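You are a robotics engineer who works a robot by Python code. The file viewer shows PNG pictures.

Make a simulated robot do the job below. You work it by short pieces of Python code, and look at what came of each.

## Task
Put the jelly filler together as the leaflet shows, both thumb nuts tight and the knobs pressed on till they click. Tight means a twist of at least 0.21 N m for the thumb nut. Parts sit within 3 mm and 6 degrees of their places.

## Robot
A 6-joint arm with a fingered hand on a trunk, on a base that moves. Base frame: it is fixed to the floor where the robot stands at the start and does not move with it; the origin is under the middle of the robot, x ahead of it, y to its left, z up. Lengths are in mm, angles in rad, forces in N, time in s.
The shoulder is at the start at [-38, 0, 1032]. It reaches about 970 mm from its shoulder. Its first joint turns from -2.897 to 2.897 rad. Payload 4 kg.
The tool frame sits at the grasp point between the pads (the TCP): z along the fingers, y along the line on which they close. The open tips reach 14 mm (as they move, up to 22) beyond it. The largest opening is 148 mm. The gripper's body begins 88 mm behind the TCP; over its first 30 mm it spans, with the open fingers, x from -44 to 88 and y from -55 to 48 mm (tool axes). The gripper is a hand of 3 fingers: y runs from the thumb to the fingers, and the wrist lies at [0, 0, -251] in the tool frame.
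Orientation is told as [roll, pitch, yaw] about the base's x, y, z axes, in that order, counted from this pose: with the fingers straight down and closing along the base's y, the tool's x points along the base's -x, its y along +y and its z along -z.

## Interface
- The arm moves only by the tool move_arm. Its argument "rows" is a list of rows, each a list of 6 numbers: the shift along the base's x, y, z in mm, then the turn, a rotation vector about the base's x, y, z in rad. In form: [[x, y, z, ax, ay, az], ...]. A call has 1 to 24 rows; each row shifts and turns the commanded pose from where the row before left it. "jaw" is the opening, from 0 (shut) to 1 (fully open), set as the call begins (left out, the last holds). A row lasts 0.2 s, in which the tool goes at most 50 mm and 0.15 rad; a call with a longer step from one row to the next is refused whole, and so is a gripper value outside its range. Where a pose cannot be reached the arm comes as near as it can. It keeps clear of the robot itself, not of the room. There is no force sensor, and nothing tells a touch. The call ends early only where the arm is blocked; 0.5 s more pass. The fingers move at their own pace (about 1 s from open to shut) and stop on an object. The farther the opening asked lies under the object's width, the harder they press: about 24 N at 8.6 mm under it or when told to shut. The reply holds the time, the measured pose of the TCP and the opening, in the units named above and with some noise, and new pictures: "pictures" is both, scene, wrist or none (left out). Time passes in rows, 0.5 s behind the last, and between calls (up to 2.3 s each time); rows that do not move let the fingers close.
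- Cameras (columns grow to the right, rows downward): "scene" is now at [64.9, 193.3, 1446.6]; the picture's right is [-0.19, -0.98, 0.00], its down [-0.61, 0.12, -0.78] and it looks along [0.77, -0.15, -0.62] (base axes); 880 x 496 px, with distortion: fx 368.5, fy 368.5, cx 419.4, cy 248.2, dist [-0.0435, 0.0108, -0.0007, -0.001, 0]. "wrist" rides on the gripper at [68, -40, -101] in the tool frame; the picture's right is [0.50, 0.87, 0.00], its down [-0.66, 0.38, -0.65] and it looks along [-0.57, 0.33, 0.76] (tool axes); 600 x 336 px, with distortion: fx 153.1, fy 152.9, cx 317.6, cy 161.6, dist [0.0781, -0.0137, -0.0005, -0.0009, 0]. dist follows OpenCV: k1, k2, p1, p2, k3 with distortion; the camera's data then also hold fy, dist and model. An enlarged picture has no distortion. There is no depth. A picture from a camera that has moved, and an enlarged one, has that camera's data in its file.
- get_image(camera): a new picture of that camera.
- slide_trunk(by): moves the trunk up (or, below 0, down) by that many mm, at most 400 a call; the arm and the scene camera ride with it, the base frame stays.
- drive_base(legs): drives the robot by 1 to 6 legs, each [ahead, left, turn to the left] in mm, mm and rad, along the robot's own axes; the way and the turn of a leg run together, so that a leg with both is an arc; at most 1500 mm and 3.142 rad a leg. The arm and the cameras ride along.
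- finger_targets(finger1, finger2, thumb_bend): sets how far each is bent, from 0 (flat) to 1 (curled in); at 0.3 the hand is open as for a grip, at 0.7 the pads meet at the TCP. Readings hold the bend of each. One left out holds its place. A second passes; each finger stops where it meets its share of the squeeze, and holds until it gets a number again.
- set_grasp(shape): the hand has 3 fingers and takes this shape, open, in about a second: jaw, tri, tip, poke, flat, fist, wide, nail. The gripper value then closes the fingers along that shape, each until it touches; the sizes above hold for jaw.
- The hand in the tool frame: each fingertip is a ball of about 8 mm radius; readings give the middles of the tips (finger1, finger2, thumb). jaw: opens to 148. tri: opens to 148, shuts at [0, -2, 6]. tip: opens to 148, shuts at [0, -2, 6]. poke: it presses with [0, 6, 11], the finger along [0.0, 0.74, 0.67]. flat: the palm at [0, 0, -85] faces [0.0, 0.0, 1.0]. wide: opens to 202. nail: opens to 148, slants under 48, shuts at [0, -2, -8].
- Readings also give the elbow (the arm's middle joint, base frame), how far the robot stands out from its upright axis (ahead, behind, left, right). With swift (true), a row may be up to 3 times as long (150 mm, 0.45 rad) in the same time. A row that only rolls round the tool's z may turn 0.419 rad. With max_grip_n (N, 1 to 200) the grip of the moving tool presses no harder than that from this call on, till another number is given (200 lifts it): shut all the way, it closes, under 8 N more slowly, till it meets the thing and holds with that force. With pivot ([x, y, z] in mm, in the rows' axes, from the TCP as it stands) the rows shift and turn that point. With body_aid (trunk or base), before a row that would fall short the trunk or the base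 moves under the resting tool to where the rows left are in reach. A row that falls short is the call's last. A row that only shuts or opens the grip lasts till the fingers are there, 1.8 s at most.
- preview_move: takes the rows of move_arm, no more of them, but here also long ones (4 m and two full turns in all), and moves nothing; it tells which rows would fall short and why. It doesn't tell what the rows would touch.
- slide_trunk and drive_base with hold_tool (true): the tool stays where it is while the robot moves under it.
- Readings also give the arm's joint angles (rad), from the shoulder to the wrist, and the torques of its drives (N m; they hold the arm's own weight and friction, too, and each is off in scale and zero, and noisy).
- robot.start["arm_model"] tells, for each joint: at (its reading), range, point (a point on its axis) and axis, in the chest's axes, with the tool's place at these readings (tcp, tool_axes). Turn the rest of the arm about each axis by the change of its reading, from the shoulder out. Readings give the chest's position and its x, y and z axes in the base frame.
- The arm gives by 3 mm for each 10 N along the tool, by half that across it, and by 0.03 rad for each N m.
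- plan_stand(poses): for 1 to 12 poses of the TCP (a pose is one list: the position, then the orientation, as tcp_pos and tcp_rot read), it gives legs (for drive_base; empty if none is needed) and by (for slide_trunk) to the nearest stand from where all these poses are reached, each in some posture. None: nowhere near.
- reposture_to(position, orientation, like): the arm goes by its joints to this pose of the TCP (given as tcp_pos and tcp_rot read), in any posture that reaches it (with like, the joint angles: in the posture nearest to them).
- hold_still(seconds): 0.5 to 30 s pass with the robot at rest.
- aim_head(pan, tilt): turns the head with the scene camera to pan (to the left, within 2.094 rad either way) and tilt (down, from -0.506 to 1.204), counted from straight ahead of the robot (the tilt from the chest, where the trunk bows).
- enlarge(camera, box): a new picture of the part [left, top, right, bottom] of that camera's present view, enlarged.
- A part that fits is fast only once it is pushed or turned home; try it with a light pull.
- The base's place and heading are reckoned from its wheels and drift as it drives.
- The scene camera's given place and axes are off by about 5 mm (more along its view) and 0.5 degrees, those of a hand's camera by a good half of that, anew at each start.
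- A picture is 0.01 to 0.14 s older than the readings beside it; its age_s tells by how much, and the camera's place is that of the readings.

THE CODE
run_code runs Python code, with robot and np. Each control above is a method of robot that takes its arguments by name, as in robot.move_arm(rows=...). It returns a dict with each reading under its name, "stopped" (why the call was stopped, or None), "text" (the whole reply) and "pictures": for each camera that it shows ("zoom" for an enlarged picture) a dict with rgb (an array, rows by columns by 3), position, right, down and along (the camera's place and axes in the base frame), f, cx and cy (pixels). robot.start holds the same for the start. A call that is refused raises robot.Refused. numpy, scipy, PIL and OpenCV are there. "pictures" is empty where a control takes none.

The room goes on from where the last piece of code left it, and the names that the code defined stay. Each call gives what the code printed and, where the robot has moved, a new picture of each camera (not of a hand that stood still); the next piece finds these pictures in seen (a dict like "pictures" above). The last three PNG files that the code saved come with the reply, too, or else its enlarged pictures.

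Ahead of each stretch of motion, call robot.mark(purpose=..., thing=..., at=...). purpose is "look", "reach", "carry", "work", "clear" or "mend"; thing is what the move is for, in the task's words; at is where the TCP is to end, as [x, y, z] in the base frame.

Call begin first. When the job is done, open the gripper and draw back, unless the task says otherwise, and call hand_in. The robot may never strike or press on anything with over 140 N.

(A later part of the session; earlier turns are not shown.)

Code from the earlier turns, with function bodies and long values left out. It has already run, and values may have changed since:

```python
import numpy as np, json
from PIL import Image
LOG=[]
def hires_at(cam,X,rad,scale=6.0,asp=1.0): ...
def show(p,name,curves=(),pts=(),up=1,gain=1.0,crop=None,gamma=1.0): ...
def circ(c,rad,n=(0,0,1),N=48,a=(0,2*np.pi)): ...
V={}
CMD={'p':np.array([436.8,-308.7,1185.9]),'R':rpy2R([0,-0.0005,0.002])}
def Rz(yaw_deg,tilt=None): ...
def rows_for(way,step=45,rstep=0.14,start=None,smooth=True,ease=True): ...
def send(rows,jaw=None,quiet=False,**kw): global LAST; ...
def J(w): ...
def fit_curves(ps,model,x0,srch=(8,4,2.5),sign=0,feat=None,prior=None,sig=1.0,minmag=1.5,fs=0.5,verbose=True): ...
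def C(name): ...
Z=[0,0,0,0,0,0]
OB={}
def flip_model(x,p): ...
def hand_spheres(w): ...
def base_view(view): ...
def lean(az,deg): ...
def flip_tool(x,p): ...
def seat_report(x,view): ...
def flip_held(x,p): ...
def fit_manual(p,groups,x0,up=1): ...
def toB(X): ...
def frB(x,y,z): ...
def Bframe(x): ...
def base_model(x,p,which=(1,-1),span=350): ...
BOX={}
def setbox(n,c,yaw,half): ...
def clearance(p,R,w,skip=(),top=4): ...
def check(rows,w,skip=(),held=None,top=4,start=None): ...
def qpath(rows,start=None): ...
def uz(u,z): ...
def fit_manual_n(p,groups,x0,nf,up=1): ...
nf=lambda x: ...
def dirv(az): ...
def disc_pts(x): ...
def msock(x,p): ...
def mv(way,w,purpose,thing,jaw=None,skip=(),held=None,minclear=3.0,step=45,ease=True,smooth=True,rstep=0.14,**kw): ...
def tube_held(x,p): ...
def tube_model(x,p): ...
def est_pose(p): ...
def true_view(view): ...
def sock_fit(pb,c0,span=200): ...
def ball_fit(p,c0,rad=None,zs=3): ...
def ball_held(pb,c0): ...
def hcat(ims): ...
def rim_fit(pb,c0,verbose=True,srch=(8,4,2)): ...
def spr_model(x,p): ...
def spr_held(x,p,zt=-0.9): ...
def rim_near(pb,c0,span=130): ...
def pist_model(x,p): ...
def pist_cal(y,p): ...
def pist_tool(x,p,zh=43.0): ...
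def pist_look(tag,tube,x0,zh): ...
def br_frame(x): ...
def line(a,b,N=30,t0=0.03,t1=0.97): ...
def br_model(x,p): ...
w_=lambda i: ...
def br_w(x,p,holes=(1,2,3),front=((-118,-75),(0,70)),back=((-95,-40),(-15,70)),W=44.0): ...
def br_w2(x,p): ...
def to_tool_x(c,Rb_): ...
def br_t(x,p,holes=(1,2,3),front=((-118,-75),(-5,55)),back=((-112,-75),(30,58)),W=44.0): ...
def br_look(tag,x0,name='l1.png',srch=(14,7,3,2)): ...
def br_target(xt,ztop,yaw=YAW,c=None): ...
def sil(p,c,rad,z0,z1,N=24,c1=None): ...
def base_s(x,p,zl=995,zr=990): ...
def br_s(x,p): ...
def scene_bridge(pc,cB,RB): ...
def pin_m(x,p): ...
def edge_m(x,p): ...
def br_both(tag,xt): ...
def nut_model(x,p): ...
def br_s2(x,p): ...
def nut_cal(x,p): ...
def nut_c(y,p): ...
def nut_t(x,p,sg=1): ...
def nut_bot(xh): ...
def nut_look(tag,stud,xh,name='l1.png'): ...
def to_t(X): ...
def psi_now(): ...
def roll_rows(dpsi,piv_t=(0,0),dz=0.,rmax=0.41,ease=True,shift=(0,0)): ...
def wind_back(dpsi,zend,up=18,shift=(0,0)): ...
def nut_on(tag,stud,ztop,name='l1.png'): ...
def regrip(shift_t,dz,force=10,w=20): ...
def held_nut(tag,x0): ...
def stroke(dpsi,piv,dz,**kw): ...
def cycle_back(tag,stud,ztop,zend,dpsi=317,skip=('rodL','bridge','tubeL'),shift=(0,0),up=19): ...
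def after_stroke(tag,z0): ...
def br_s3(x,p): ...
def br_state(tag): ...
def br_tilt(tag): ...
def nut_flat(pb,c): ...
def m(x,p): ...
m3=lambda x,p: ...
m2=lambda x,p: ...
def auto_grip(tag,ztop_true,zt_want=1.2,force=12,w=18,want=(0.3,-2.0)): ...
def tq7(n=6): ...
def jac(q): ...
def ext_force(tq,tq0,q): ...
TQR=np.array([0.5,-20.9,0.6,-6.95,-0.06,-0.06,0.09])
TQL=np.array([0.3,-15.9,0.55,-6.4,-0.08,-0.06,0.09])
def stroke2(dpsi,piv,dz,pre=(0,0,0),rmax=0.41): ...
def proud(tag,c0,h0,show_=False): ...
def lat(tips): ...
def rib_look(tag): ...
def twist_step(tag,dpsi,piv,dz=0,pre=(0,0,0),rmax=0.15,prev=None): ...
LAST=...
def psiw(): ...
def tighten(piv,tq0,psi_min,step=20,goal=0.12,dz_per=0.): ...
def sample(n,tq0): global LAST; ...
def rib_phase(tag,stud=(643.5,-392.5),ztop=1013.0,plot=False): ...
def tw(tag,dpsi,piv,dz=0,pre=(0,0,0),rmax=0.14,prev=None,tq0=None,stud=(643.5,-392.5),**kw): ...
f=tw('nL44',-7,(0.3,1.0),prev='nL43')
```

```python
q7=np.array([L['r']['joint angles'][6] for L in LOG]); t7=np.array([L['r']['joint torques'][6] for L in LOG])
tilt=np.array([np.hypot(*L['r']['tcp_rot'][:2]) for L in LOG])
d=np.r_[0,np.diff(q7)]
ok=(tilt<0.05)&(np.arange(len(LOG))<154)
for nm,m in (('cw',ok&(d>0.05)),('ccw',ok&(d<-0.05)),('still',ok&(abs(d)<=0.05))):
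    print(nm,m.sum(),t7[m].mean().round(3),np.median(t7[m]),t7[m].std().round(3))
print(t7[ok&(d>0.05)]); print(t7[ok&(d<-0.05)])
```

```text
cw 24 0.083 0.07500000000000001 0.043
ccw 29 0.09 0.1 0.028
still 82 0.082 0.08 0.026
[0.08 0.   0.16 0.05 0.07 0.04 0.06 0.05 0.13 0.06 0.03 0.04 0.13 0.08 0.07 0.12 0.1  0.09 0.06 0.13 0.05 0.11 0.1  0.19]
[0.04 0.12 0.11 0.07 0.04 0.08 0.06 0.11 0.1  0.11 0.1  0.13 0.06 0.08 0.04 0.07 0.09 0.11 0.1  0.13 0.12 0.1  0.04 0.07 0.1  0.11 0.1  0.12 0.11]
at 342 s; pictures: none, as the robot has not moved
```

```python
for i,L in enumerate(LOG):
    if abs(L['p'][1]+195)<6 and L['p'][2]<1030 and abs(L['p'][0]-615)<8: print(i,L['p'].round(1),L['r']['tcp_pos'],round(np.degrees(np.arctan2(L['R'][1,1],L['R'][0,1]))-90),L['jaw'],L['r']['joint torques'][6],lat(L['r']['fingertips']))
print(OB.keys(),BOX.keys()); print(OB['nutOnL'])
```

```text
115 [ 612.  -191.8 1029.2] [613.1, -194.0, 1029.9] 44 None 0.06 [-0.8, 0.8, -0.9]
116 [ 612.  -191.8 1025.2] [613.5, -193.2, 1025.3] 44 None 0.09 [0.0, 0.8, -0.9]
117 [ 612.3 -191.9 1021.2] [613.6, -193.0, 1022.0] 44 None 0.06 [0.0, 0.8, -0.9]
118 [ 612.5 -192.  1017.7] [614.5, -193.2, 1019.7] 44 None 0.12 [0.1, 0.7, -0.9]
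119 [ 611.8 -193.6 1016.7] [612.7, -195.2, 1018.3] 87 None 0.13 [-1.3, 0.5, -0.9]
120 [ 612.5 -192.  1017. ] [611.0, -192.1, 1015.6] 44 0.2702702702702703 0.11 [0.5, -0.6, 0.2]
121 [ 613.7 -192.3 1018.6] [612.9, -194.3, 1017.3] 44 0.13513513513513514 0.06 [0.3, 0.1, -0.3]
122 [ 613.1 -193.7 1018.2] [614.3, -195.7, 1017.4] 87 None 0.08 [0.2, -1.0, 0.1]
123 [ 613.7 -192.3 1017.8] [613.2, -194.1, 1019.4] 44 0.2702702702702703 0.1 [0.3, -0.0, -0.7]
124 [ 613.7 -192.3 1015.6] [613.6, -194.9, 1017.9] 44 0.13513513513513514 0.12 [-0.4, -1.0, -0.8]
125 [ 613.2 -193.7 1014.7] [615.3, -195.8, 1015.4] 87 None 0.07 [0.7, -1.6, 0.9]
126 [ 613.5 -192.6 1016. ] [615.0, -195.1, 1016.4] 44 0.2702702702702703 0.13 [0.1, -0.2, 0.4]
127 [ 613.5 -192.6 1016. ] [614.3, -194.9, 1014.1] 44 0.10810810810810811 0.07 [0.7, -0.9, 0.1]
128 [ 616.5 -193.1 1015.6] [617.6, -196.3, 1015.2] -151 None 0.12 [0.4, -0.1, 0.1]
129 [ 613.8 -193.5 1014.9] [613.4, -194.7, 1015.9] 87 None 0.1 [0.4, -0.3, 0.1]
130 [ 613.5 -192.4 1015.9] [613.5, -193.4, 1017.2] 44 0.2702702702702703 0.12 [-0.8, 0.1, 0.6]
131 [ 614.2 -192.7 1015.1] [614.8, -194.4, 1016.9] 44 0.10810810810810811 0.12 [0.3, -0.6, -0.1]
132 [ 616.9 -192.5 1014.7] [618.3, -193.5, 1015.8] -61 None 0.09 [-0.3, -1.4, -0.1]
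133 [ 615.9 -195.3 1014.3] [616.0, -197.4, 1015.5] -171 None 0.06 [-0.4, 0.3, -0.1]
134 [ 613.3 -193.5 1013.9] [613.2, -195.1, 1016.3] 87 None 0.13 [-0.4, 0.3, -0.1]
dict_keys(['knobL', 'knobR', 'hopper', 'lid', 'gasket', 'ringA', 'ringB', 'rodL', 'rodR', 'sockL', 'sockR', 'sockH', 'tubeR', 'tubeL', 'prodR', 'prodL', 'nutOnL']) dict_keys(['plate', 'table', 'mat', 'spigL', 'spigR', 'gbar', 'gbar2', 'bridge'])
[(array([ 615.3, -195.2]), 15.3, 1000, 1017)]
at 342 s; pictures: none, as the robot has not moved
```

```python
p0=CMD['p'].copy()
robot.mark(purpose='clear',thing='thumb nut',at=[float(p0[0]),float(p0[1]),1056.])
way=[(p0+[0,0,14],None,14),(np.r_[p0[:2]+[0,2],1056],Rz(-253),22),([616,-205,1058],Rz(-146)),([615.2,-193.6,1046],Rz(-138),14),([615.2,-193.6,1030],Rz(-138),14)]
rows=rows_for(way,45,rstep=0.145,ease=False)
print(len(rows)); c_=check(rows,37,skip=('bridge',))
assert c_>3
send([Z],jaw=J(37),pictures='none',quiet=True)
robot.mark(purpose='reach',thing='thumb nut',at=[615.2,-193.6,1030.])
r=send(rows,pictures='none')
OB['nutOnR']=[(np.array([643.7,-392.8]),15.3,1000,1017)]
x=nut_on('nM0',np.array([615.5,-195.2]),1013.5)
y,im=proud('nM0',x,2.6); print('proud',y, rib_phase('nM0',(615.5,-195.2)))
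Image.fromarray(im).save('l2.png')
```

```text
18
clear: [(4.5, 'nutOnL', 'f2', 17), (8.1, 'prodR', 'f2', 0), (9.2, 'prodL', 'th', 10), (14.0, 'rodR', 'f1', 0)]
t 346.7 tcp [615.9, -194.4, 1030.4] rot [-0.002, -0.003, -2.404] err [ 0.7 -0.8  0.4] [-0.5  3.6  4.6] w 37.4 stop None
   tips [[22.5, 12.7, 5.5], [-22.9, 13.9, 6.0], [-0.2, -25.6, 4.9]] q [0.408, 0.421, 0.0, 1.758, 0.042, 0.885, 0.401] tq [0.3, -15.68, 0.53, -6.11, 0.07, -0.05, 0.14] chest [120.6, 0.9, 1163.2]
  fit [ 615.05 -196.68 1011.96] n 98 / 168 med 0.44 inl 0.73
nut top [ 615.05 -196.68 1011.96] T [ 614.94 -193.65 1030.37] in tool [-1.91  2.33 18.41]
proud [2.74 3.05] (np.float64(1.27), np.float64(5.5), np.float64(15.3), array([ 615., -196.]))
at 347 s; pictures: scene, wrist, l1.png, l2.png
```

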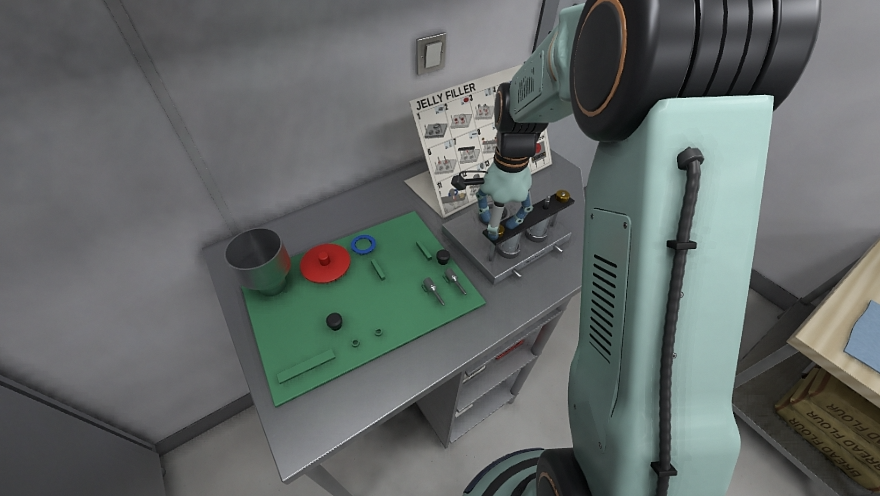

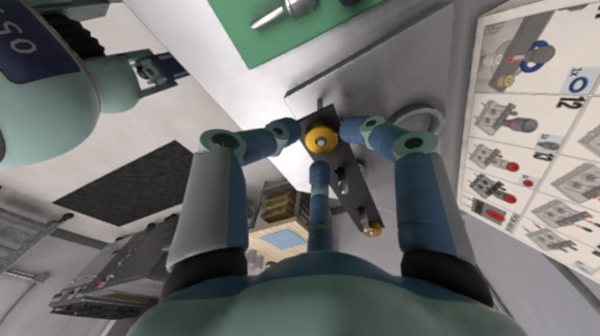

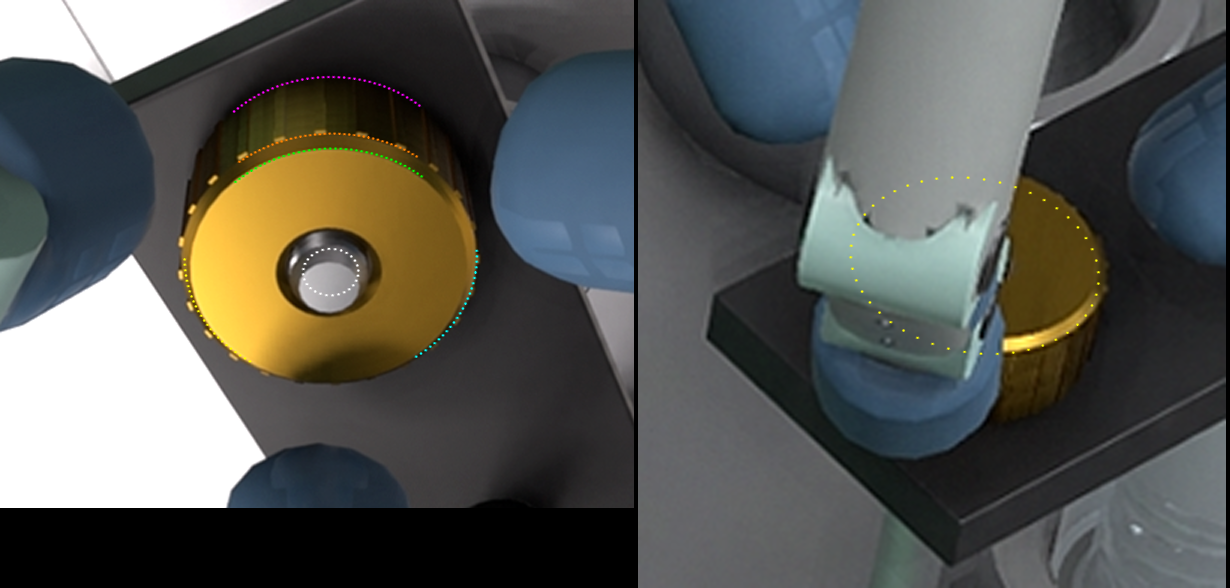

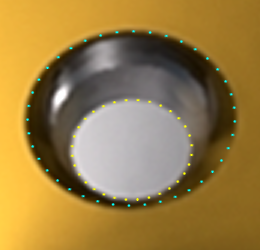

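```python
tgt=np.array([615.0,-195.0,1015.6])
rows=rows_for([(np.r_[tgt[:2],1022],None,9),(tgt,None,9)],ease=False,smooth=False); print(check(rows,37,skip=('bridge','tubeL')))
robot.mark(purpose='reach',thing='thumb nut',at=list(map(float,tgt)))
r=send(rows,pictures='none')
print('no load',ext_force(r['joint torques'],TQL,r['joint angles']).round(2))
x=nut_on('nM1',np.array([615.2,-195.6]),1013.0); print(rib_phase('nM1',(615.2,-195.6)))
```

```text
clear: [(3.1, 'nutOnL', 'f2', 0), (8.5, 'prodL', 'f2', 1), (14.1, 'rodL', 'f2', 0), (71.5, 'sockL', 'f2', 1)]
3.1
t 347.6 tcp [613.0, -194.2, 1015.8] rot [-0.001, -0.002, -2.405] err [-2.   0.8  0.2] [-0.6  2.2  3.6] w 37.4 stop None
   tips [[22.5, 12.7, 5.5], [-22.9, 13.9, 6.0], [-0.2, -25.6, 4.9]] q [0.412, 0.443, 0.0, 1.77, 0.044, 0.85, 0.396] tq [0.87, -16.37, 0.52, -6.72, -0.09, 0.07, 0.04] chest [120.5, 0.9, 1163.2]
no load [ 0.46 -0.15 -1.5  -0.04]
  fit [ 614.45 -195.91 1012.25] n 139 / 168 med 0.24 inl 0.87
nut top [ 614.45 -195.91 1012.25] T [ 613.75 -194.87 1015.83] in tool [-0.17  1.24  3.58]
(np.float64(1.26), np.float64(5.1), np.float64(15.3), array([ 614.6, -195.4]))
at 348 s; pictures: scene, wrist, l1.png
```

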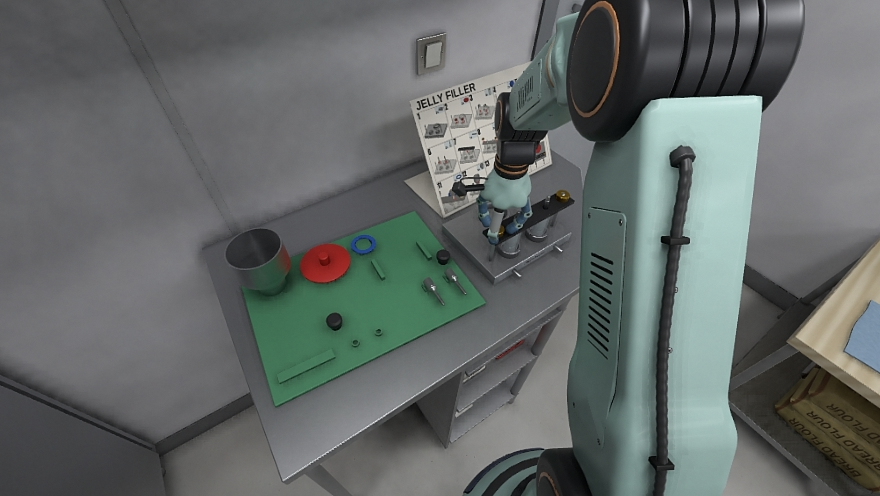

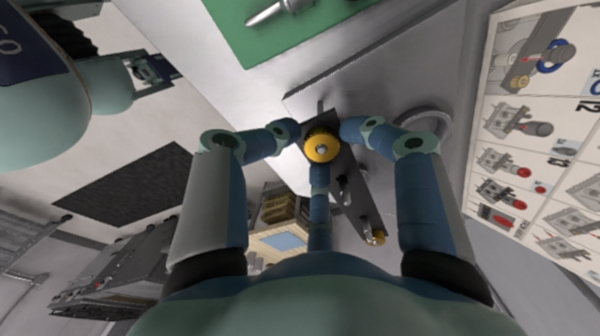

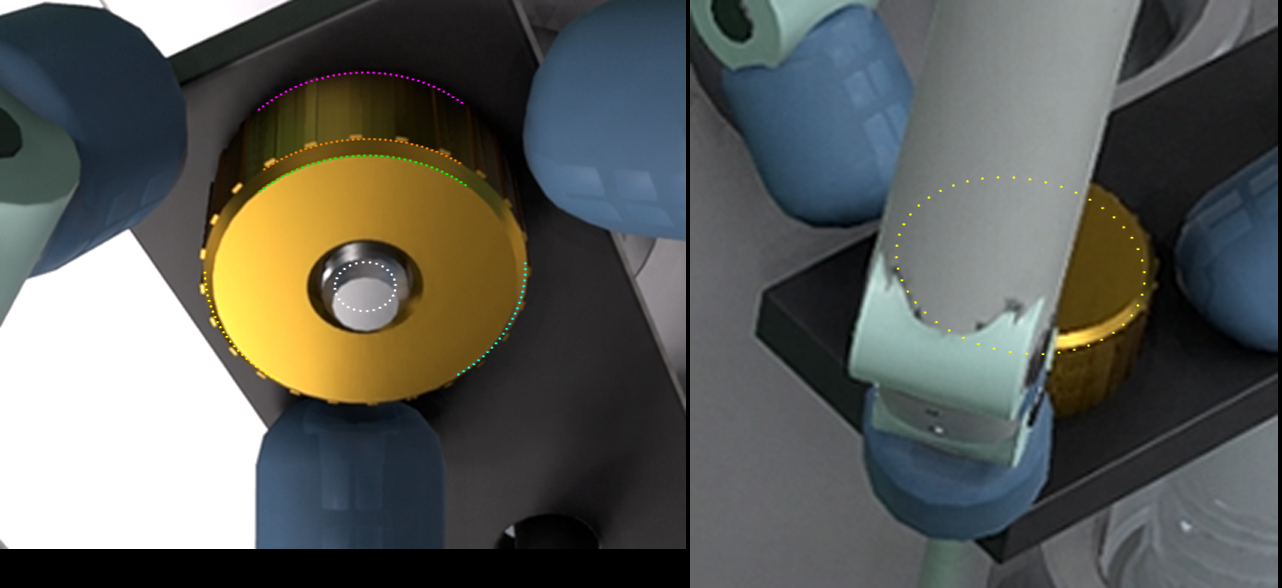

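```python
SL=(614.8,-195.6)
robot.mark(purpose='work',thing='thumb nut',at=list(map(float,CMD['p'])))
c=regrip((0,0),0,force=15,w=12)
print(ext_force(LAST['joint torques'],TQL,LAST['joint angles']).round(2),lat(LAST['fingertips']))
for tag in ['nM2','nM3','nM4']:
    f=tw(tag,-8,(0.3,0.8),prev='nM1',stud=SL)
    if f[3]>0.33 or np.hypot(*f[:2])>12 or min(lat(LAST['fingertips']))<-8: break
```

```text
t 348.7 tcp [612.9, -194.7, 1016.0] rot [-0.001, -0.002, -2.405] err [-2.1  0.3  0.4] [-0.6  2.2  3.6] w 19.8 stop None
   tips [[16.1, 9.3, 5.7], [-14.6, 7.9, 4.7], [0.2, -16.8, 5.4]] q [0.414, 0.443, 0.0, 1.77, 0.044, 0.852, 0.396] tq [-0.01, -16.74, 0.57, -6.9, 0.06, -0.05, 0.09] chest [120.5, 0.9, 1163.2]
grip centre (array([1.12, 0.53]), np.float64(17.358246832109778))
[-0.28 -0.68 -1.7   0.  ] [0.0, 0.5, 0.2]
t 349.4 tcp [614.0, -195.7, 1016.9] rot [-0.001, -0.001, -2.544] err [-1.06 -0.8   1.3 ] [0.3 1.4 4.2] w 19.1 stop None
   tips [[16.6, 6.1, 5.8], [-13.2, 8.2, 4.6], [0.2, -16.8, 5.4]] q [0.414, 0.445, 0.0, 1.766, 0.045, 0.855, 0.531] tq [-0.92, -16.89, 0.51, -7.62, 0.49, -0.76, 0.21] chest [120.1, 0.8, 1163.2]
psi -146.0 force, twist [-3.59 -1.2  -0.42  0.12] centre [ 1.18 -0.18] r 16.6 lat [-3.0, -0.5, 0.2] phase (np.float64(1.27), np.float64(7.3), np.float64(15.3), array([ 615.5, -195.3]))
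t 350.1 tcp [613.5, -195.6, 1016.8] rot [-0.004, -0.004, -2.681] err [-1.64 -0.79  1.2 ] [1.8 5.4 6.8] w 19.3 stop None
   tips [[17.2, 5.8, 6.4], [-11.4, 8.1, 5.4], [0.2, -16.8, 5.4]] q [0.415, 0.445, 0.0, 1.766, 0.045, 0.857, 0.668] tq [-0.9, -16.22, 0.71, -8.58, 0.67, -0.97, 0.25] chest [120.1, 0.8, 1163.2]
psi -154.0 force, twist [-4.8  -1.42 -0.51  0.16] centre [ 2.29 -0.68] r 16.3 lat [-3.6, -1.3, 0.2] phase (np.float64(14.33), np.float64(8.0), np.float64(15.3), array([ 615.3, -195.8]))
t 350.8 tcp [612.5, -195.7, 1016.7] rot [0.001, -0.004, -2.819] err [-2.73 -0.97  1.1 ] [-2.2  3.5  8.4] w 18.9 stop None
   tips [[17.9, 5.0, 7.0], [-10.6, 7.2, 4.4], [-0.6, -15.0, 3.5]] q [0.412, 0.442, 0.0, 1.772, 0.04, 0.853, 0.813] tq [-2.07, -16.88, 0.51, -9.0, 1.2, -1.56, 0.28] chest [119.6, 1.9, 1163.0]
psi -162.0 force, twist [-7.92 -2.92  0.34  0.19] centre [3.18 0.06] r 15.5 lat [-4.6, -0.9, -0.6] phase (np.float64(8.53), np.float64(8.1), np.float64(15.3), array([ 616.4, -194.9]))
at 351 s; pictures: scene, wrist, l1.png
```

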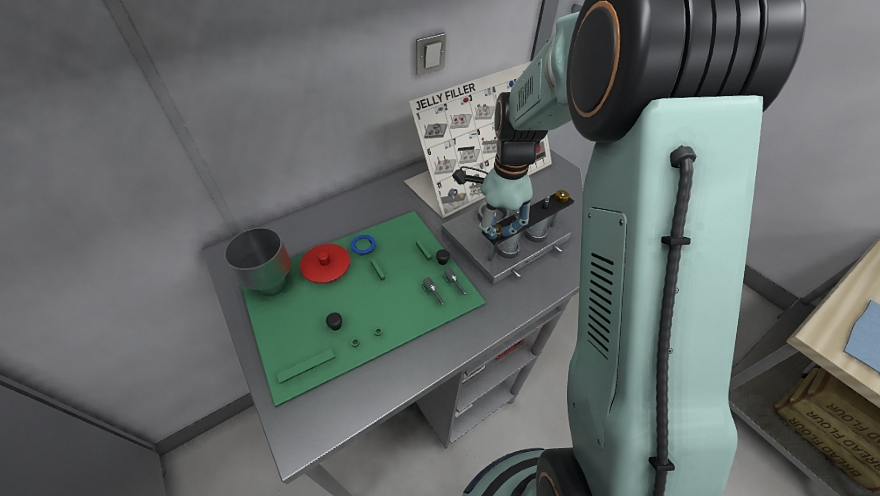

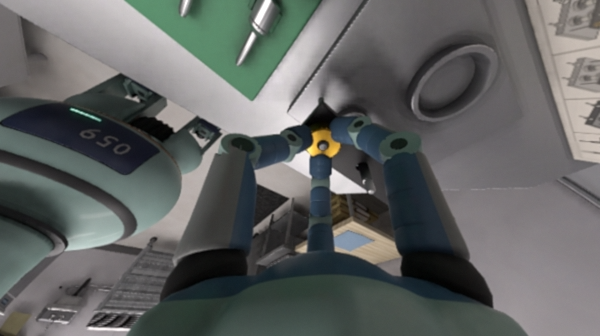

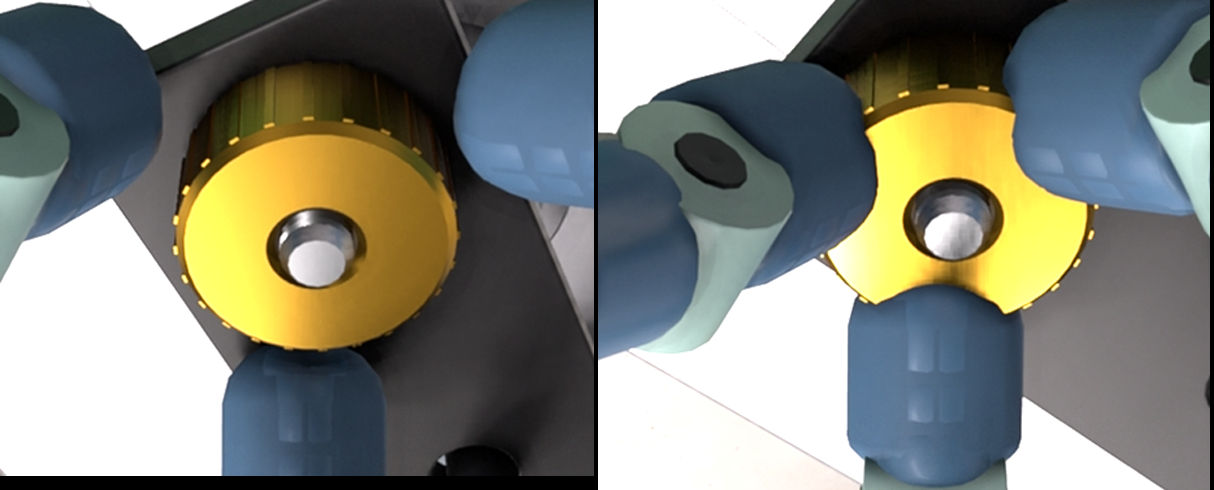

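```python
for tag in ['nM5','nM6','nM7']:
    f=tw(tag,-8,(0.3,0.8),prev='nM4',stud=SL)
    if f[3]>0.33 or np.hypot(*f[:2])>13 or min(lat(LAST['fingertips']))<-8: break
```

```text
t 351.4 tcp [612.7, -195.8, 1016.6] rot [-0.002, 0.003, -2.96] err [-2.62 -1.14  1.  ] [ 2.5 -2.6  7.1] w 19.8 stop None
   tips [[19.2, 6.2, 7.5], [-11.1, 6.5, 3.6], [-0.6, -15.0, 3.5]] q [0.415, 0.442, 0.0, 1.772, 0.051, 0.852, 0.942] tq [-1.37, -15.38, 0.72, -9.71, 0.85, -1.93, 0.14] chest [119.4, 2.3, 1163.1]
psi -170.0 force, twist [-8.83 -0.9   2.03  0.05] centre [3.99 0.56] r 16.2 lat [-4.2, -0.1, -0.6] phase (np.float64(13.58), np.float64(8.9), np.float64(15.3), array([ 617.4, -194.8]))
t 352.1 tcp [611.7, -194.6, 1016.0] rot [0.0, -0.006, -3.099] err [-3.73  0.    0.4 ] [-0.2  6.   7.7] w 19.8 stop None
   tips [[20.1, 6.0, 7.1], [-9.8, 6.4, 2.4], [-0.6, -15.0, 3.5]] q [0.412, 0.442, 0.0, 1.77, 0.044, 0.859, 1.089] tq [-0.69, -15.74, 0.54, -10.25, 0.54, -2.29, 0.26] chest [119.5, 2.4, 1163.0]
psi -178.0 force, twist [-9.27  1.39  1.89  0.17] centre [5.07 0.11] r 16.1 lat [-4.9, -0.6, -0.6] phase (np.float64(7.12), np.float64(9.1), np.float64(15.3), array([ 617.2, -194.4]))
t 352.6 tcp [610.2, -193.9, 1017.0] rot [0.001, -0.005, 3.051] err [-5.34  0.67  1.4 ] [-0.5  5.1 14.1] w 19.7 stop None
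   tips [[21.6, 4.6, 6.7], [-8.3, 6.7, 2.9], [-0.4, -14.1, 3.7]] q [0.41, 0.442, 0.0, 1.77, 0.04, 0.859, 1.227] tq [-0.53, -15.64, 0.49, -10.5, 0.5, -2.52, 0.35] chest [119.4, 2.7, 1161.5]
psi -186.0 force, twist [-9.9   2.17  2.36  0.26] centre [6.28 0.34] r 15.9 lat [-6.8, -1.7, -0.4] phase (np.float64(5.87), np.float64(10.4), np.float64(15.3), array([ 617.5, -194.6]))
at 353 s; pictures: scene, wrist, l1.png
```

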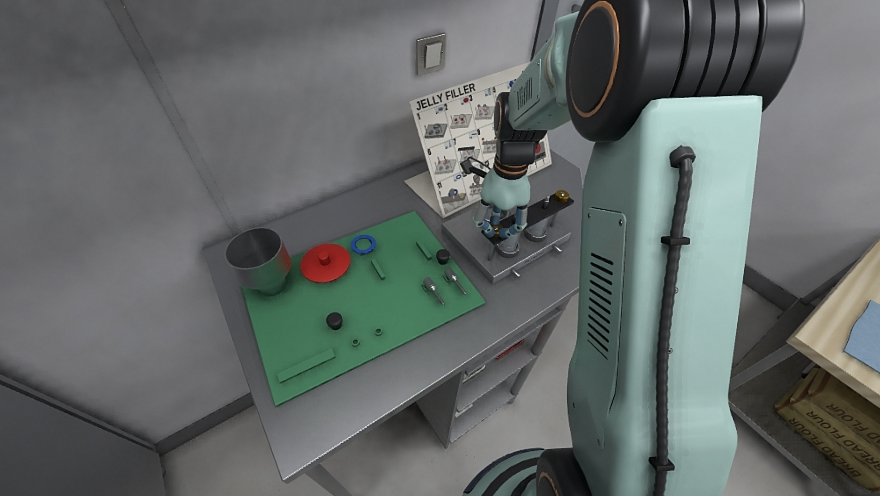

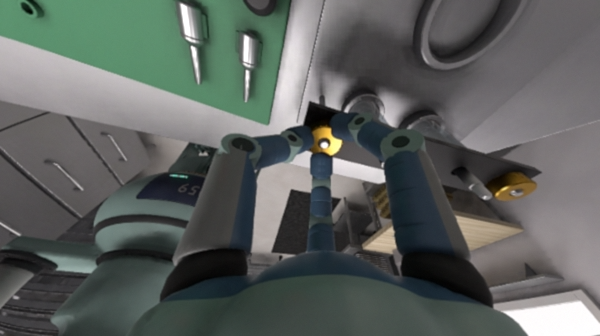

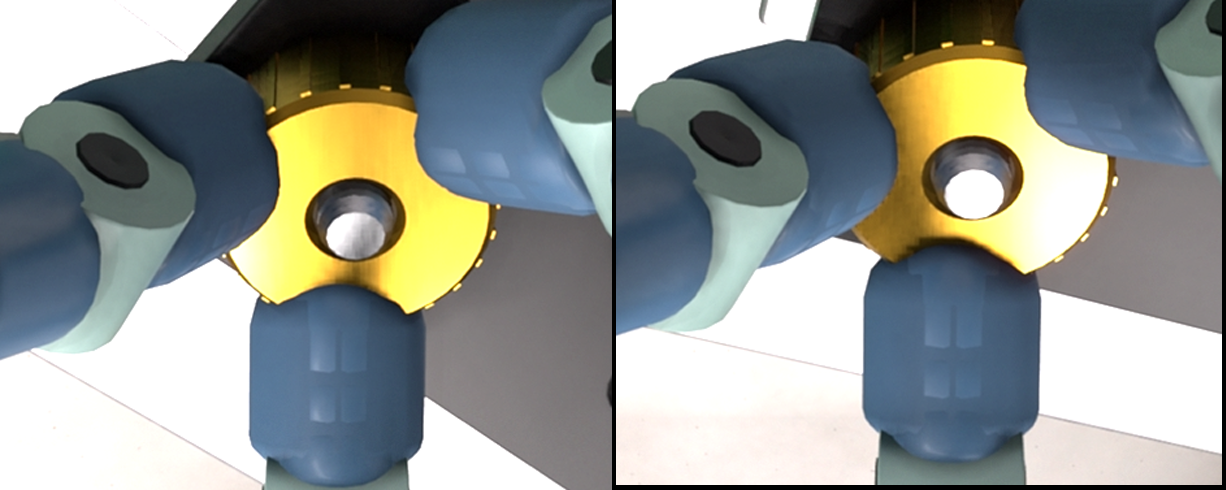

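```python
f=tw('nM8',-7,(0.3,0.8),prev='nM7',stud=(617,-194.6))
```

```text
t 353.3 tcp [611.3, -193.2, 1016.7] rot [-0.001, -0.01, 2.929] err [-4.35  1.35  1.1 ] [ 3.2  9.5 14.3] w 19.1 stop None
   tips [[22.1, 3.5, 7.1], [-9.0, 8.9, 3.1], [0.1, -14.4, 5.0]] q [0.41, 0.442, 0.0, 1.768, 0.044, 0.866, 1.346] tq [0.97, -15.67, 0.59, -10.8, 0.28, -2.66, 0.29] chest [119.9, 2.6, 1161.6]
psi -193.0 force, twist [-9.89  3.54  2.23  0.21] centre [5.68 1.21] r 16.6 lat [-8.0, -3.2, 0.1] phase (np.float64(5.15), np.float64(8.5), np.float64(15.3), array([ 617.7, -194.6]))
at 353 s; pictures: scene, wrist, l1.png
```

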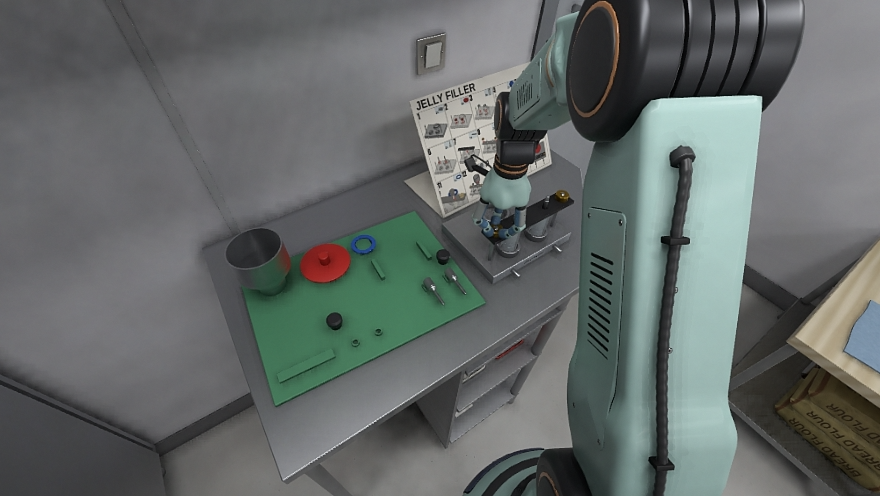

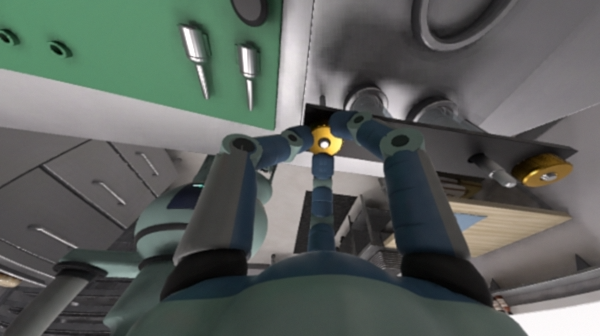

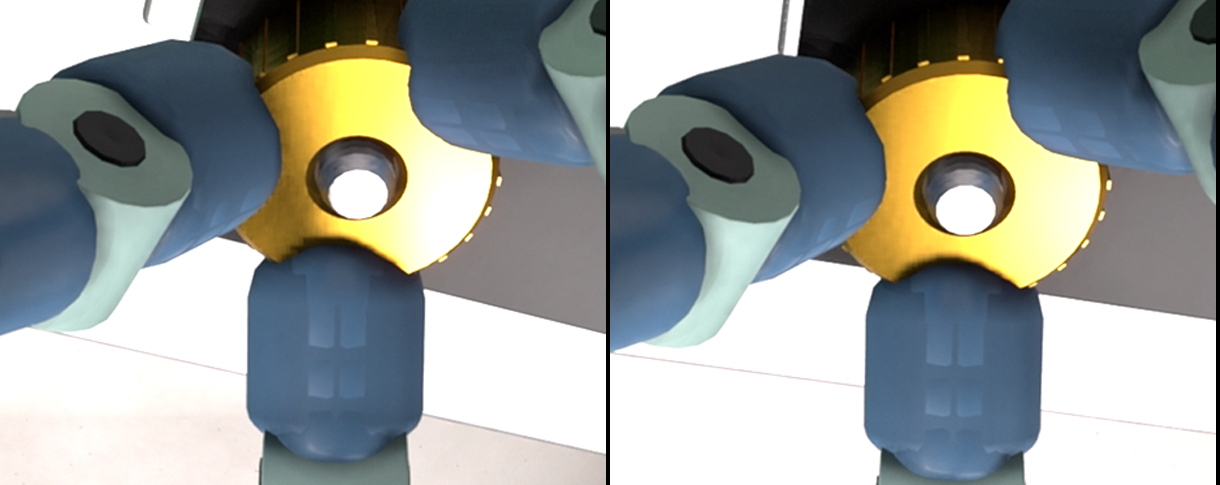

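```python
rows=roll_rows(52,(0.3,0.8),0.0,rmax=0.35)
print(check(rows,38,skip=('bridge','tubeL','nutOnL')))
robot.mark(purpose='work',thing='thumb nut',at=list(map(float,CMD['p']+np.sum(np.array(rows)[:,:3],0))))
r=send([Z]+rows,jaw=J(38),pictures='none')
print('no load',ext_force(r['joint torques'],TQL,r['joint angles']).round(2))
x=nut_on('nM9',np.array([615.2,-195.6]),1013.0); print(rib_phase('nM9',(615.2,-195.6)))
y,im=proud('nM9',x,2.8); print('proud',y)
```

```text
clear: [(10.9, 'prodL', 'f2', 2), (14.1, 'rodL', 'f2', 0), (71.6, 'sockL', 'f2', 2), (86.4, 'prodR', 'f2', 2)]
10.9
t 355.2 tcp [614.6, -195.7, 1014.6] rot [0.001, 0.0, -2.452] err [-0.42 -0.74 -1.  ] [-0.8 -0.6  8.9] w 37.9 stop None
   tips [[24.4, 14.1, 6.4], [-23.3, 14.0, 6.1], [0.3, -27.0, 5.7]] q [0.412, 0.443, 0.0, 1.768, 0.044, 0.852, 0.443] tq [0.41, -16.27, 0.64, -6.3, -0.09, 0.0, 0.09] chest [120.8, 2.3, 1163.3]
no load [ 0.28 -0.05 -0.45  0.  ]
  fit [ 615.54 -194.74 1013.88] n 61 / 168 med 0.59 inl 0.69
nut top [ 615.54 -194.74 1013.88] T [ 614.6  -195.61 1015.48] in tool [ 1.28 -0.07  1.6 ]
(np.float64(5.93), np.float64(5.5), np.float64(15.2), array([ 616.8, -194.6]))
proud [1.54 2.75]
at 355 s; pictures: scene, wrist, l1.png
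```

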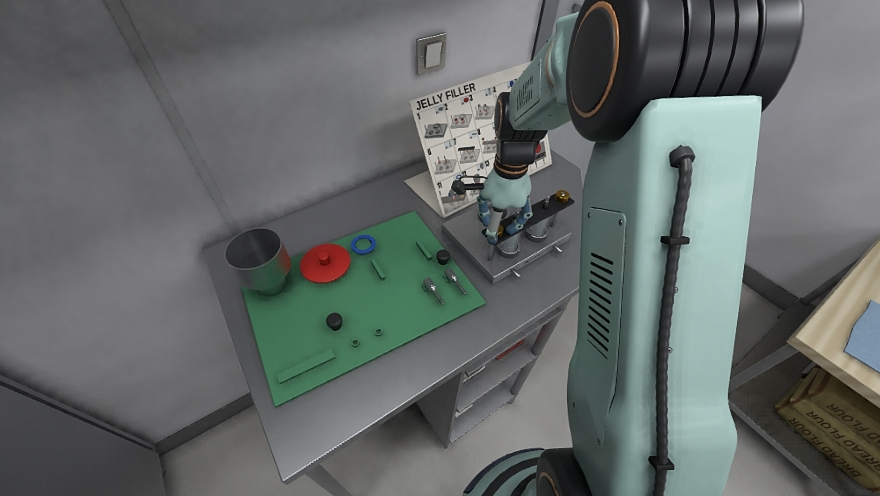

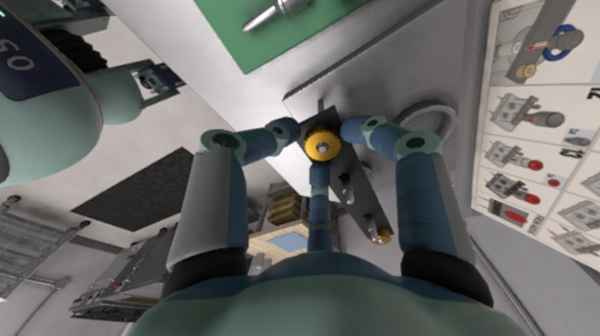

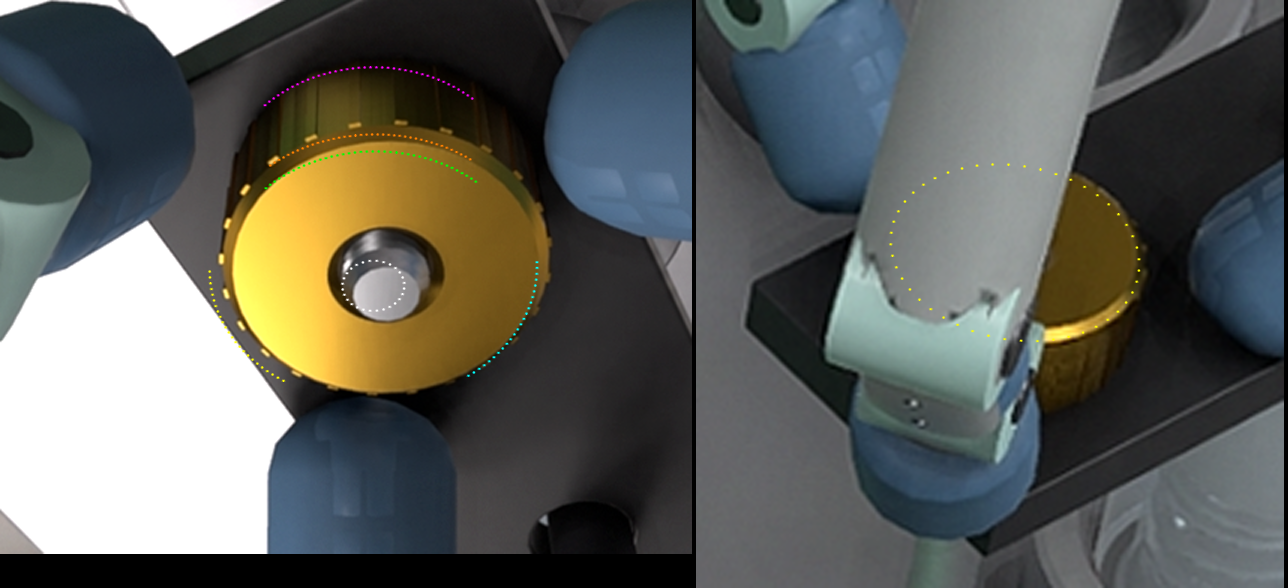

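```python
print([ (k,V[k]['rgb'].shape) for k in V if k.startswith('nL2') and V[k]['cam']=='scene'])
p=hires_at('scene',[[570,-170,900],[600,-420,900],[615,-195,1020],[643,-393,1020],[770,-150,910]],12); V['nM9b']=p
br_state('nM9b'); cv=br_tilt('nM9b')
try: br_state('nL21b'); br_tilt('nL21b')
except Exception as e: print(e)
Image.fromarray(show(C('nM9b'),None,cv,up=1.3,gain=1.3)).save('l1.png')
pb=true_view('nM9')
x=fit_curves(pb,lambda x,p:nut_t(np.r_[x[:3],0,0],p,-1),[616.8,-194.6,1012.8],srch=(6,4,3,2)); print((x-pb['T'])@pb['R'])
y,im=proud('nM9',x,2.8); print('proud',y); Image.fromarray(im).save('l2.png')
```

```text
[('nL20s', (547, 632, 3)), ('nL21s', (179, 179, 3)), ('nL21b', (647, 652, 3)), ('nL28s', (225, 225, 3)), ('nL29s', (179, 179, 3))]
nM9b base [ 629.07 -294.01] 97.63 bridge-base [ 0.12 -1.17] yaw -0.15 pitch 0.29
nM9b along -0.42 z left/right stud 1000.21 1001.05
nL21b base [ 627.98 -294.04] 98.0 bridge-base [ 0.62 -1.21] yaw 0.02 pitch 0.23
nL21b along -0.02 z left/right stud 1000.77 1002.08
  fit [ 616.52 -195.52 1011.57] n 129 / 168 med 0.2 inl 0.84
[1.54 1.16 3.92]
proud [3.07 3.04]
at 355 s; pictures: l1.png, l2.png
```

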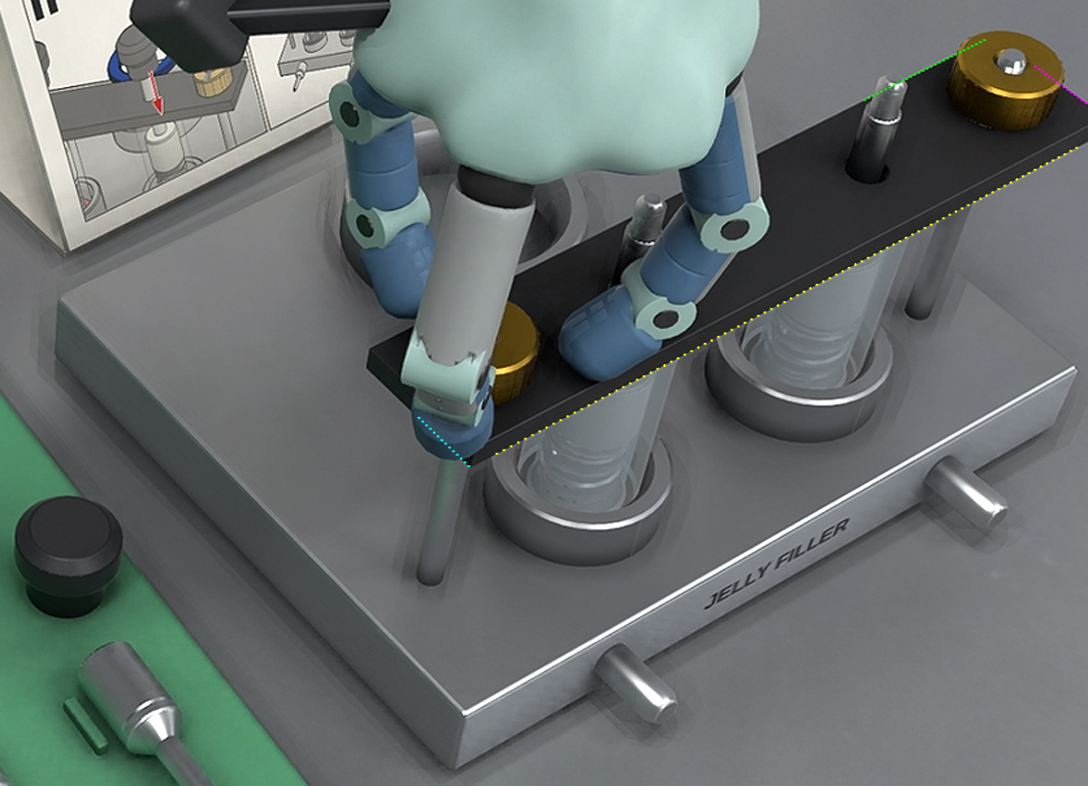

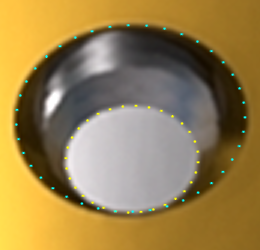

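```python
print(CMD['p'],psiw())
rows=roll_rows(-62,(0,0),0.6,rmax=0.37,shift=(0.9,0.2))
c_=check(rows,38,skip=('bridge','tubeL','nutOnL')); assert c_>3
robot.mark(purpose='work',thing='thumb nut',at=list(map(float,CMD['p']+np.sum(np.array(rows)[:,:3],0))))
r=send(rows,pictures='none')
SL=(616.6,-195.0)
x=nut_on('nM10',np.array(SL)-[0.6,0],1012.5); print(rib_phase('nM10',SL))
y,im=proud('nM10',x,2.8); print('proud',y)
```

```text
[ 615.02 -194.96 1015.6 ] -140.99999999999952
clear: [(13.0, 'prodL', 'f1', 2), (13.9, 'rodL', 'f2', 2), (71.9, 'sockL', 'f2', 0), (87.2, 'prodR', 'f1', 2)]
t 356.2 tcp [615.1, -195.1, 1015.6] rot [0.0, -0.004, 2.748] err [-0.82 -0.34 -0.6 ] [1.5 3.7 7.8] w 37.9 stop None
   tips [[24.4, 14.1, 6.4], [-23.3, 14.0, 6.1], [0.3, -27.0, 5.7]] q [0.41, 0.445, 0.0, 1.765, 0.045, 0.855, 1.529] tq [0.49, -16.46, 0.69, -6.15, -0.09, -0.1, 0.05] chest [120.8, 2.3, 1163.3]
  fit [ 616.44 -194.85 1011.5 ] n 140 / 168 med 0.23 inl 0.83
nut top [ 616.44 -194.85 1011.5 ] T [ 615.68 -194.73 1015.81] in tool [ 0.76 -0.18  4.31]
(np.float64(6.17), np.float64(6.2), np.float64(15.3), array([ 617.4, -194.7]))
proud [3.08 3.06]
at 356 s; pictures: scene, wrist, l1.png
```

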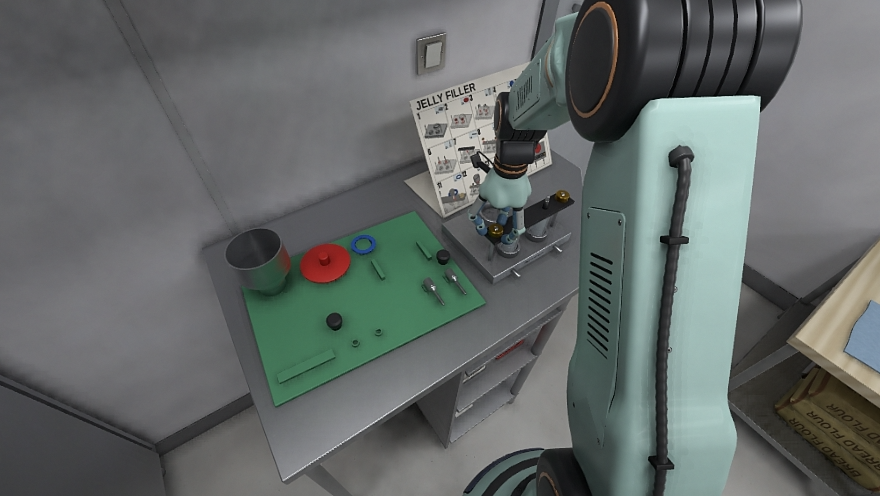

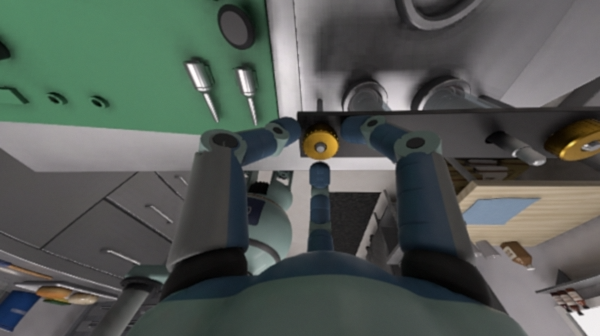

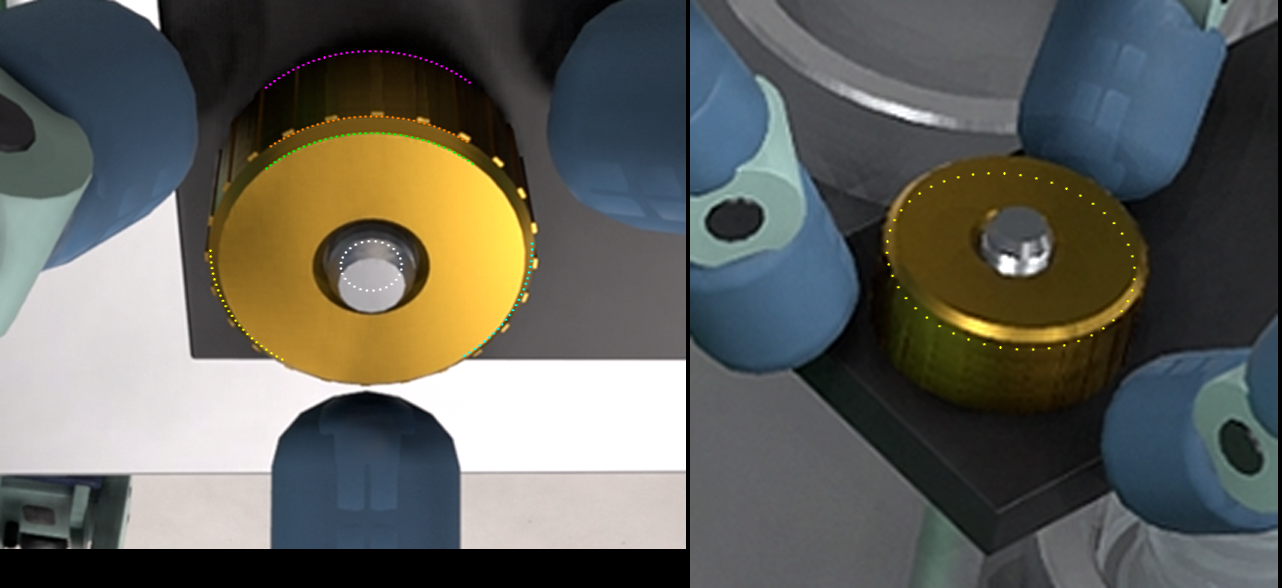

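```python
ims=[]
for k,s in [('nL21',(643.5,-393.8)),('nL29',(643.3,-392.2)),('nL35',(642.3,-392.6)),('nL38',(642.9,-392.7)),('nM0',(615,-196.5)),('nM1',(614.5,-195.8)),('nM9',(616.5,-195.4)),('nM10',(616.5,-194.8))]:
    pb=true_view(k)
    x=fit_curves(pb,lambda x,p:nut_t(np.r_[x[:3],0,0],p,-1),np.r_[s,1012.2],srch=(8,5,3,2),verbose=False)
    # centre from the countersink alone, at the same height
    c=fit_curves(pb,lambda y,p:[(circ([y[0],y[1],x[2]],y[2],N=48),{})],[x[0],x[1],5.35],srch=(4,3,2),verbose=False)
    h=fit_curves(pb,lambda y,p:[(circ([x[0],x[1],x[2]+y[0]],y[1],N=32),{})],[2.7,3.05],srch=(5,3,2),verbose=False,prior=lambda y:[(y[1]-3.05)*3])
    y,im=proud(k,x,2.7); print(k,x.round(2),'sink',c.round(2),'proud',y.round(2),h.round(2)); ims.append(im)
Image.fromarray(np.vstack([hcat(ims[:4]),hcat(ims[4:])])).save('l1.png')
```

```text
nL21 [ 643.63 -392.99 1014.  ] sink [ 643.63 -392.92    5.4 ] proud [2.38 3.01] [2.38 3.01]
nL29 [ 643.31 -392.15 1012.58] sink [ 643.26 -392.2     5.44] proud [2.46 3.05] [2.46 3.05]
nL35 [ 642.06 -392.68 1011.54] sink [ 641.74 -392.72    5.52] proud [2.91 3.08] [2.91 3.08]
nL38 [ 642.68 -392.63 1011.61] sink [ 642.45 -392.6     5.51] proud [2.9  3.06] [2.9  3.06]
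nM0 [ 614.73 -197.1  1011.12] sink [ 614.66 -197.29    5.49] proud [2.92 3.07] [2.92 3.07]
nM1 [ 614.45 -195.9  1012.25] sink [ 614.41 -196.02    5.47] proud [2.74 3.05] [2.74 3.05]
nM9 [ 616.52 -195.55 1011.56] sink [ 616.5  -195.65    5.45] proud [3.07 3.04] [3.07 3.04]
nM10 [ 616.44 -194.85 1011.5 ] sink [ 616.26 -194.87    5.48] proud [3.08 3.06] [3.08 3.06]
at 356 s; pictures: l1.png
```

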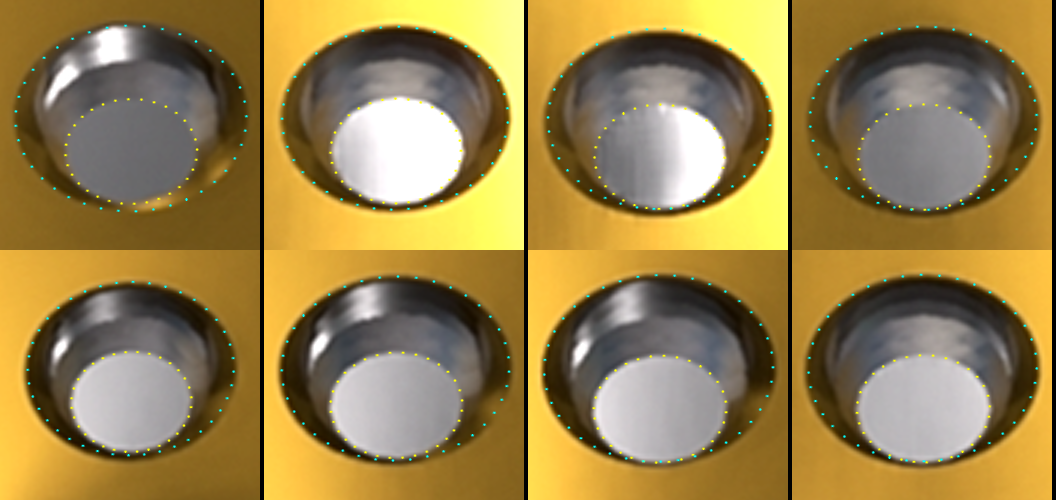

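```python
robot.mark(purpose='work',thing='thumb nut',at=list(map(float,CMD['p'])))
c=regrip((0,0),0,force=17,w=12)
print(ext_force(LAST['joint torques'],TQL,LAST['joint angles']).round(2),lat(LAST['fingertips']))
for tag,d in [('nM11',-15),('nM12',-8),('nM13',-8),('nM14',-8)]:
    f=tw(tag,d,(0.5,2.0),prev='nM10',stud=SL)
    if f[3]>0.33 or np.hypot(*f[:2])>14 or min(lat(LAST['fingertips']))<-8: break
```

```text
t 357.4 tcp [615.7, -196.3, 1015.9] rot [-0.001, -0.001, 2.75] err [-0.22 -1.54 -0.3 ] [1.3 0.5 9.8] w 19.7 stop None
   tips [[15.1, 9.2, 4.6], [-12.9, 8.7, 4.9], [0.0, -16.3, 4.5]] q [0.41, 0.445, 0.0, 1.766, 0.045, 0.853, 1.524] tq [0.38, -17.33, 0.6, -7.0, -0.15, -0.23, 0.1] chest [120.8, 2.3, 1163.3]
grip centre (array([1.26, 0.18]), np.float64(16.524493517496186))
[-0.4   0.58 -1.91  0.01] [0.4, -1.1, 0.0]
t 358.3 tcp [614.4, -194.0, 1016.3] rot [-0.002, -0.005, 2.489] err [-2.04  0.91  0.1 ] [ 4.6  2.7 10.6] w 18.7 stop None
   tips [[16.7, 5.6, 5.1], [-11.2, 7.3, 5.1], [0.0, -16.3, 4.5]] q [0.41, 0.445, 0.0, 1.765, 0.047, 0.859, 1.784] tq [2.03, -16.8, 0.57, -9.63, -0.59, -1.72, 0.24] chest [119.9, 3.0, 1162.6]
psi -218.0 force, twist [-4.71  5.67 -0.58  0.15] centre [ 2.31 -0.75] r 15.7 lat [-3.5, -0.7, 0.0] phase (np.float64(6.25), np.float64(2.7), np.float64(15.3), array([ 617.2, -194.8]))
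t 358.9 tcp [614.5, -191.3, 1015.9] rot [0.003, -0.004, 2.353] err [-2.19  3.75 -0.3 ] [ 0.8  4.9 14.3] w 18.4 stop None
   tips [[18.9, 5.2, 6.6], [-10.4, 8.3, 3.8], [0.0, -16.3, 4.5]] q [0.407, 0.447, 0.0, 1.765, 0.044, 0.86, 1.929] tq [2.93, -17.36, 0.66, -10.61, -0.75, -2.11, 0.25] chest [119.6, 3.4, 1162.5]
psi -226.0 force, twist [-5.77  7.2  -1.44  0.16] centre [ 3.5  -0.32] r 16.4 lat [-4.9, -2.0, 0.0] phase (np.float64(4.8), np.float64(1.1), np.float64(15.3), array([ 617.8, -194.6]))
t 359.4 tcp [615.2, -191.7, 1015.7] rot [0.002, -0.007, 2.214] err [-1.72  3.52 -0.5 ] [ 4.4  5.8 14.9] w 18.1 stop None
   tips [[18.9, 5.2, 6.6], [-10.4, 8.3, 3.8], [0.2, -14.9, 5.6]] q [0.408, 0.445, 0.0, 1.763, 0.049, 0.862, 2.061] tq [5.43, -16.93, 0.49, -11.01, -1.63, -2.86, 0.35] chest [120.0, 3.5, 1162.6]
psi -234.0 force, twist [-6.3  12.9   0.64  0.26] centre [3.61 0.68] r 15.9 lat [-4.9, -2.0, 0.2] phase (np.float64(14.75), np.float64(2.1), np.float64(15.3), array([ 618. , -195.4]))
at 359 s; pictures: scene, wrist, l1.png
```

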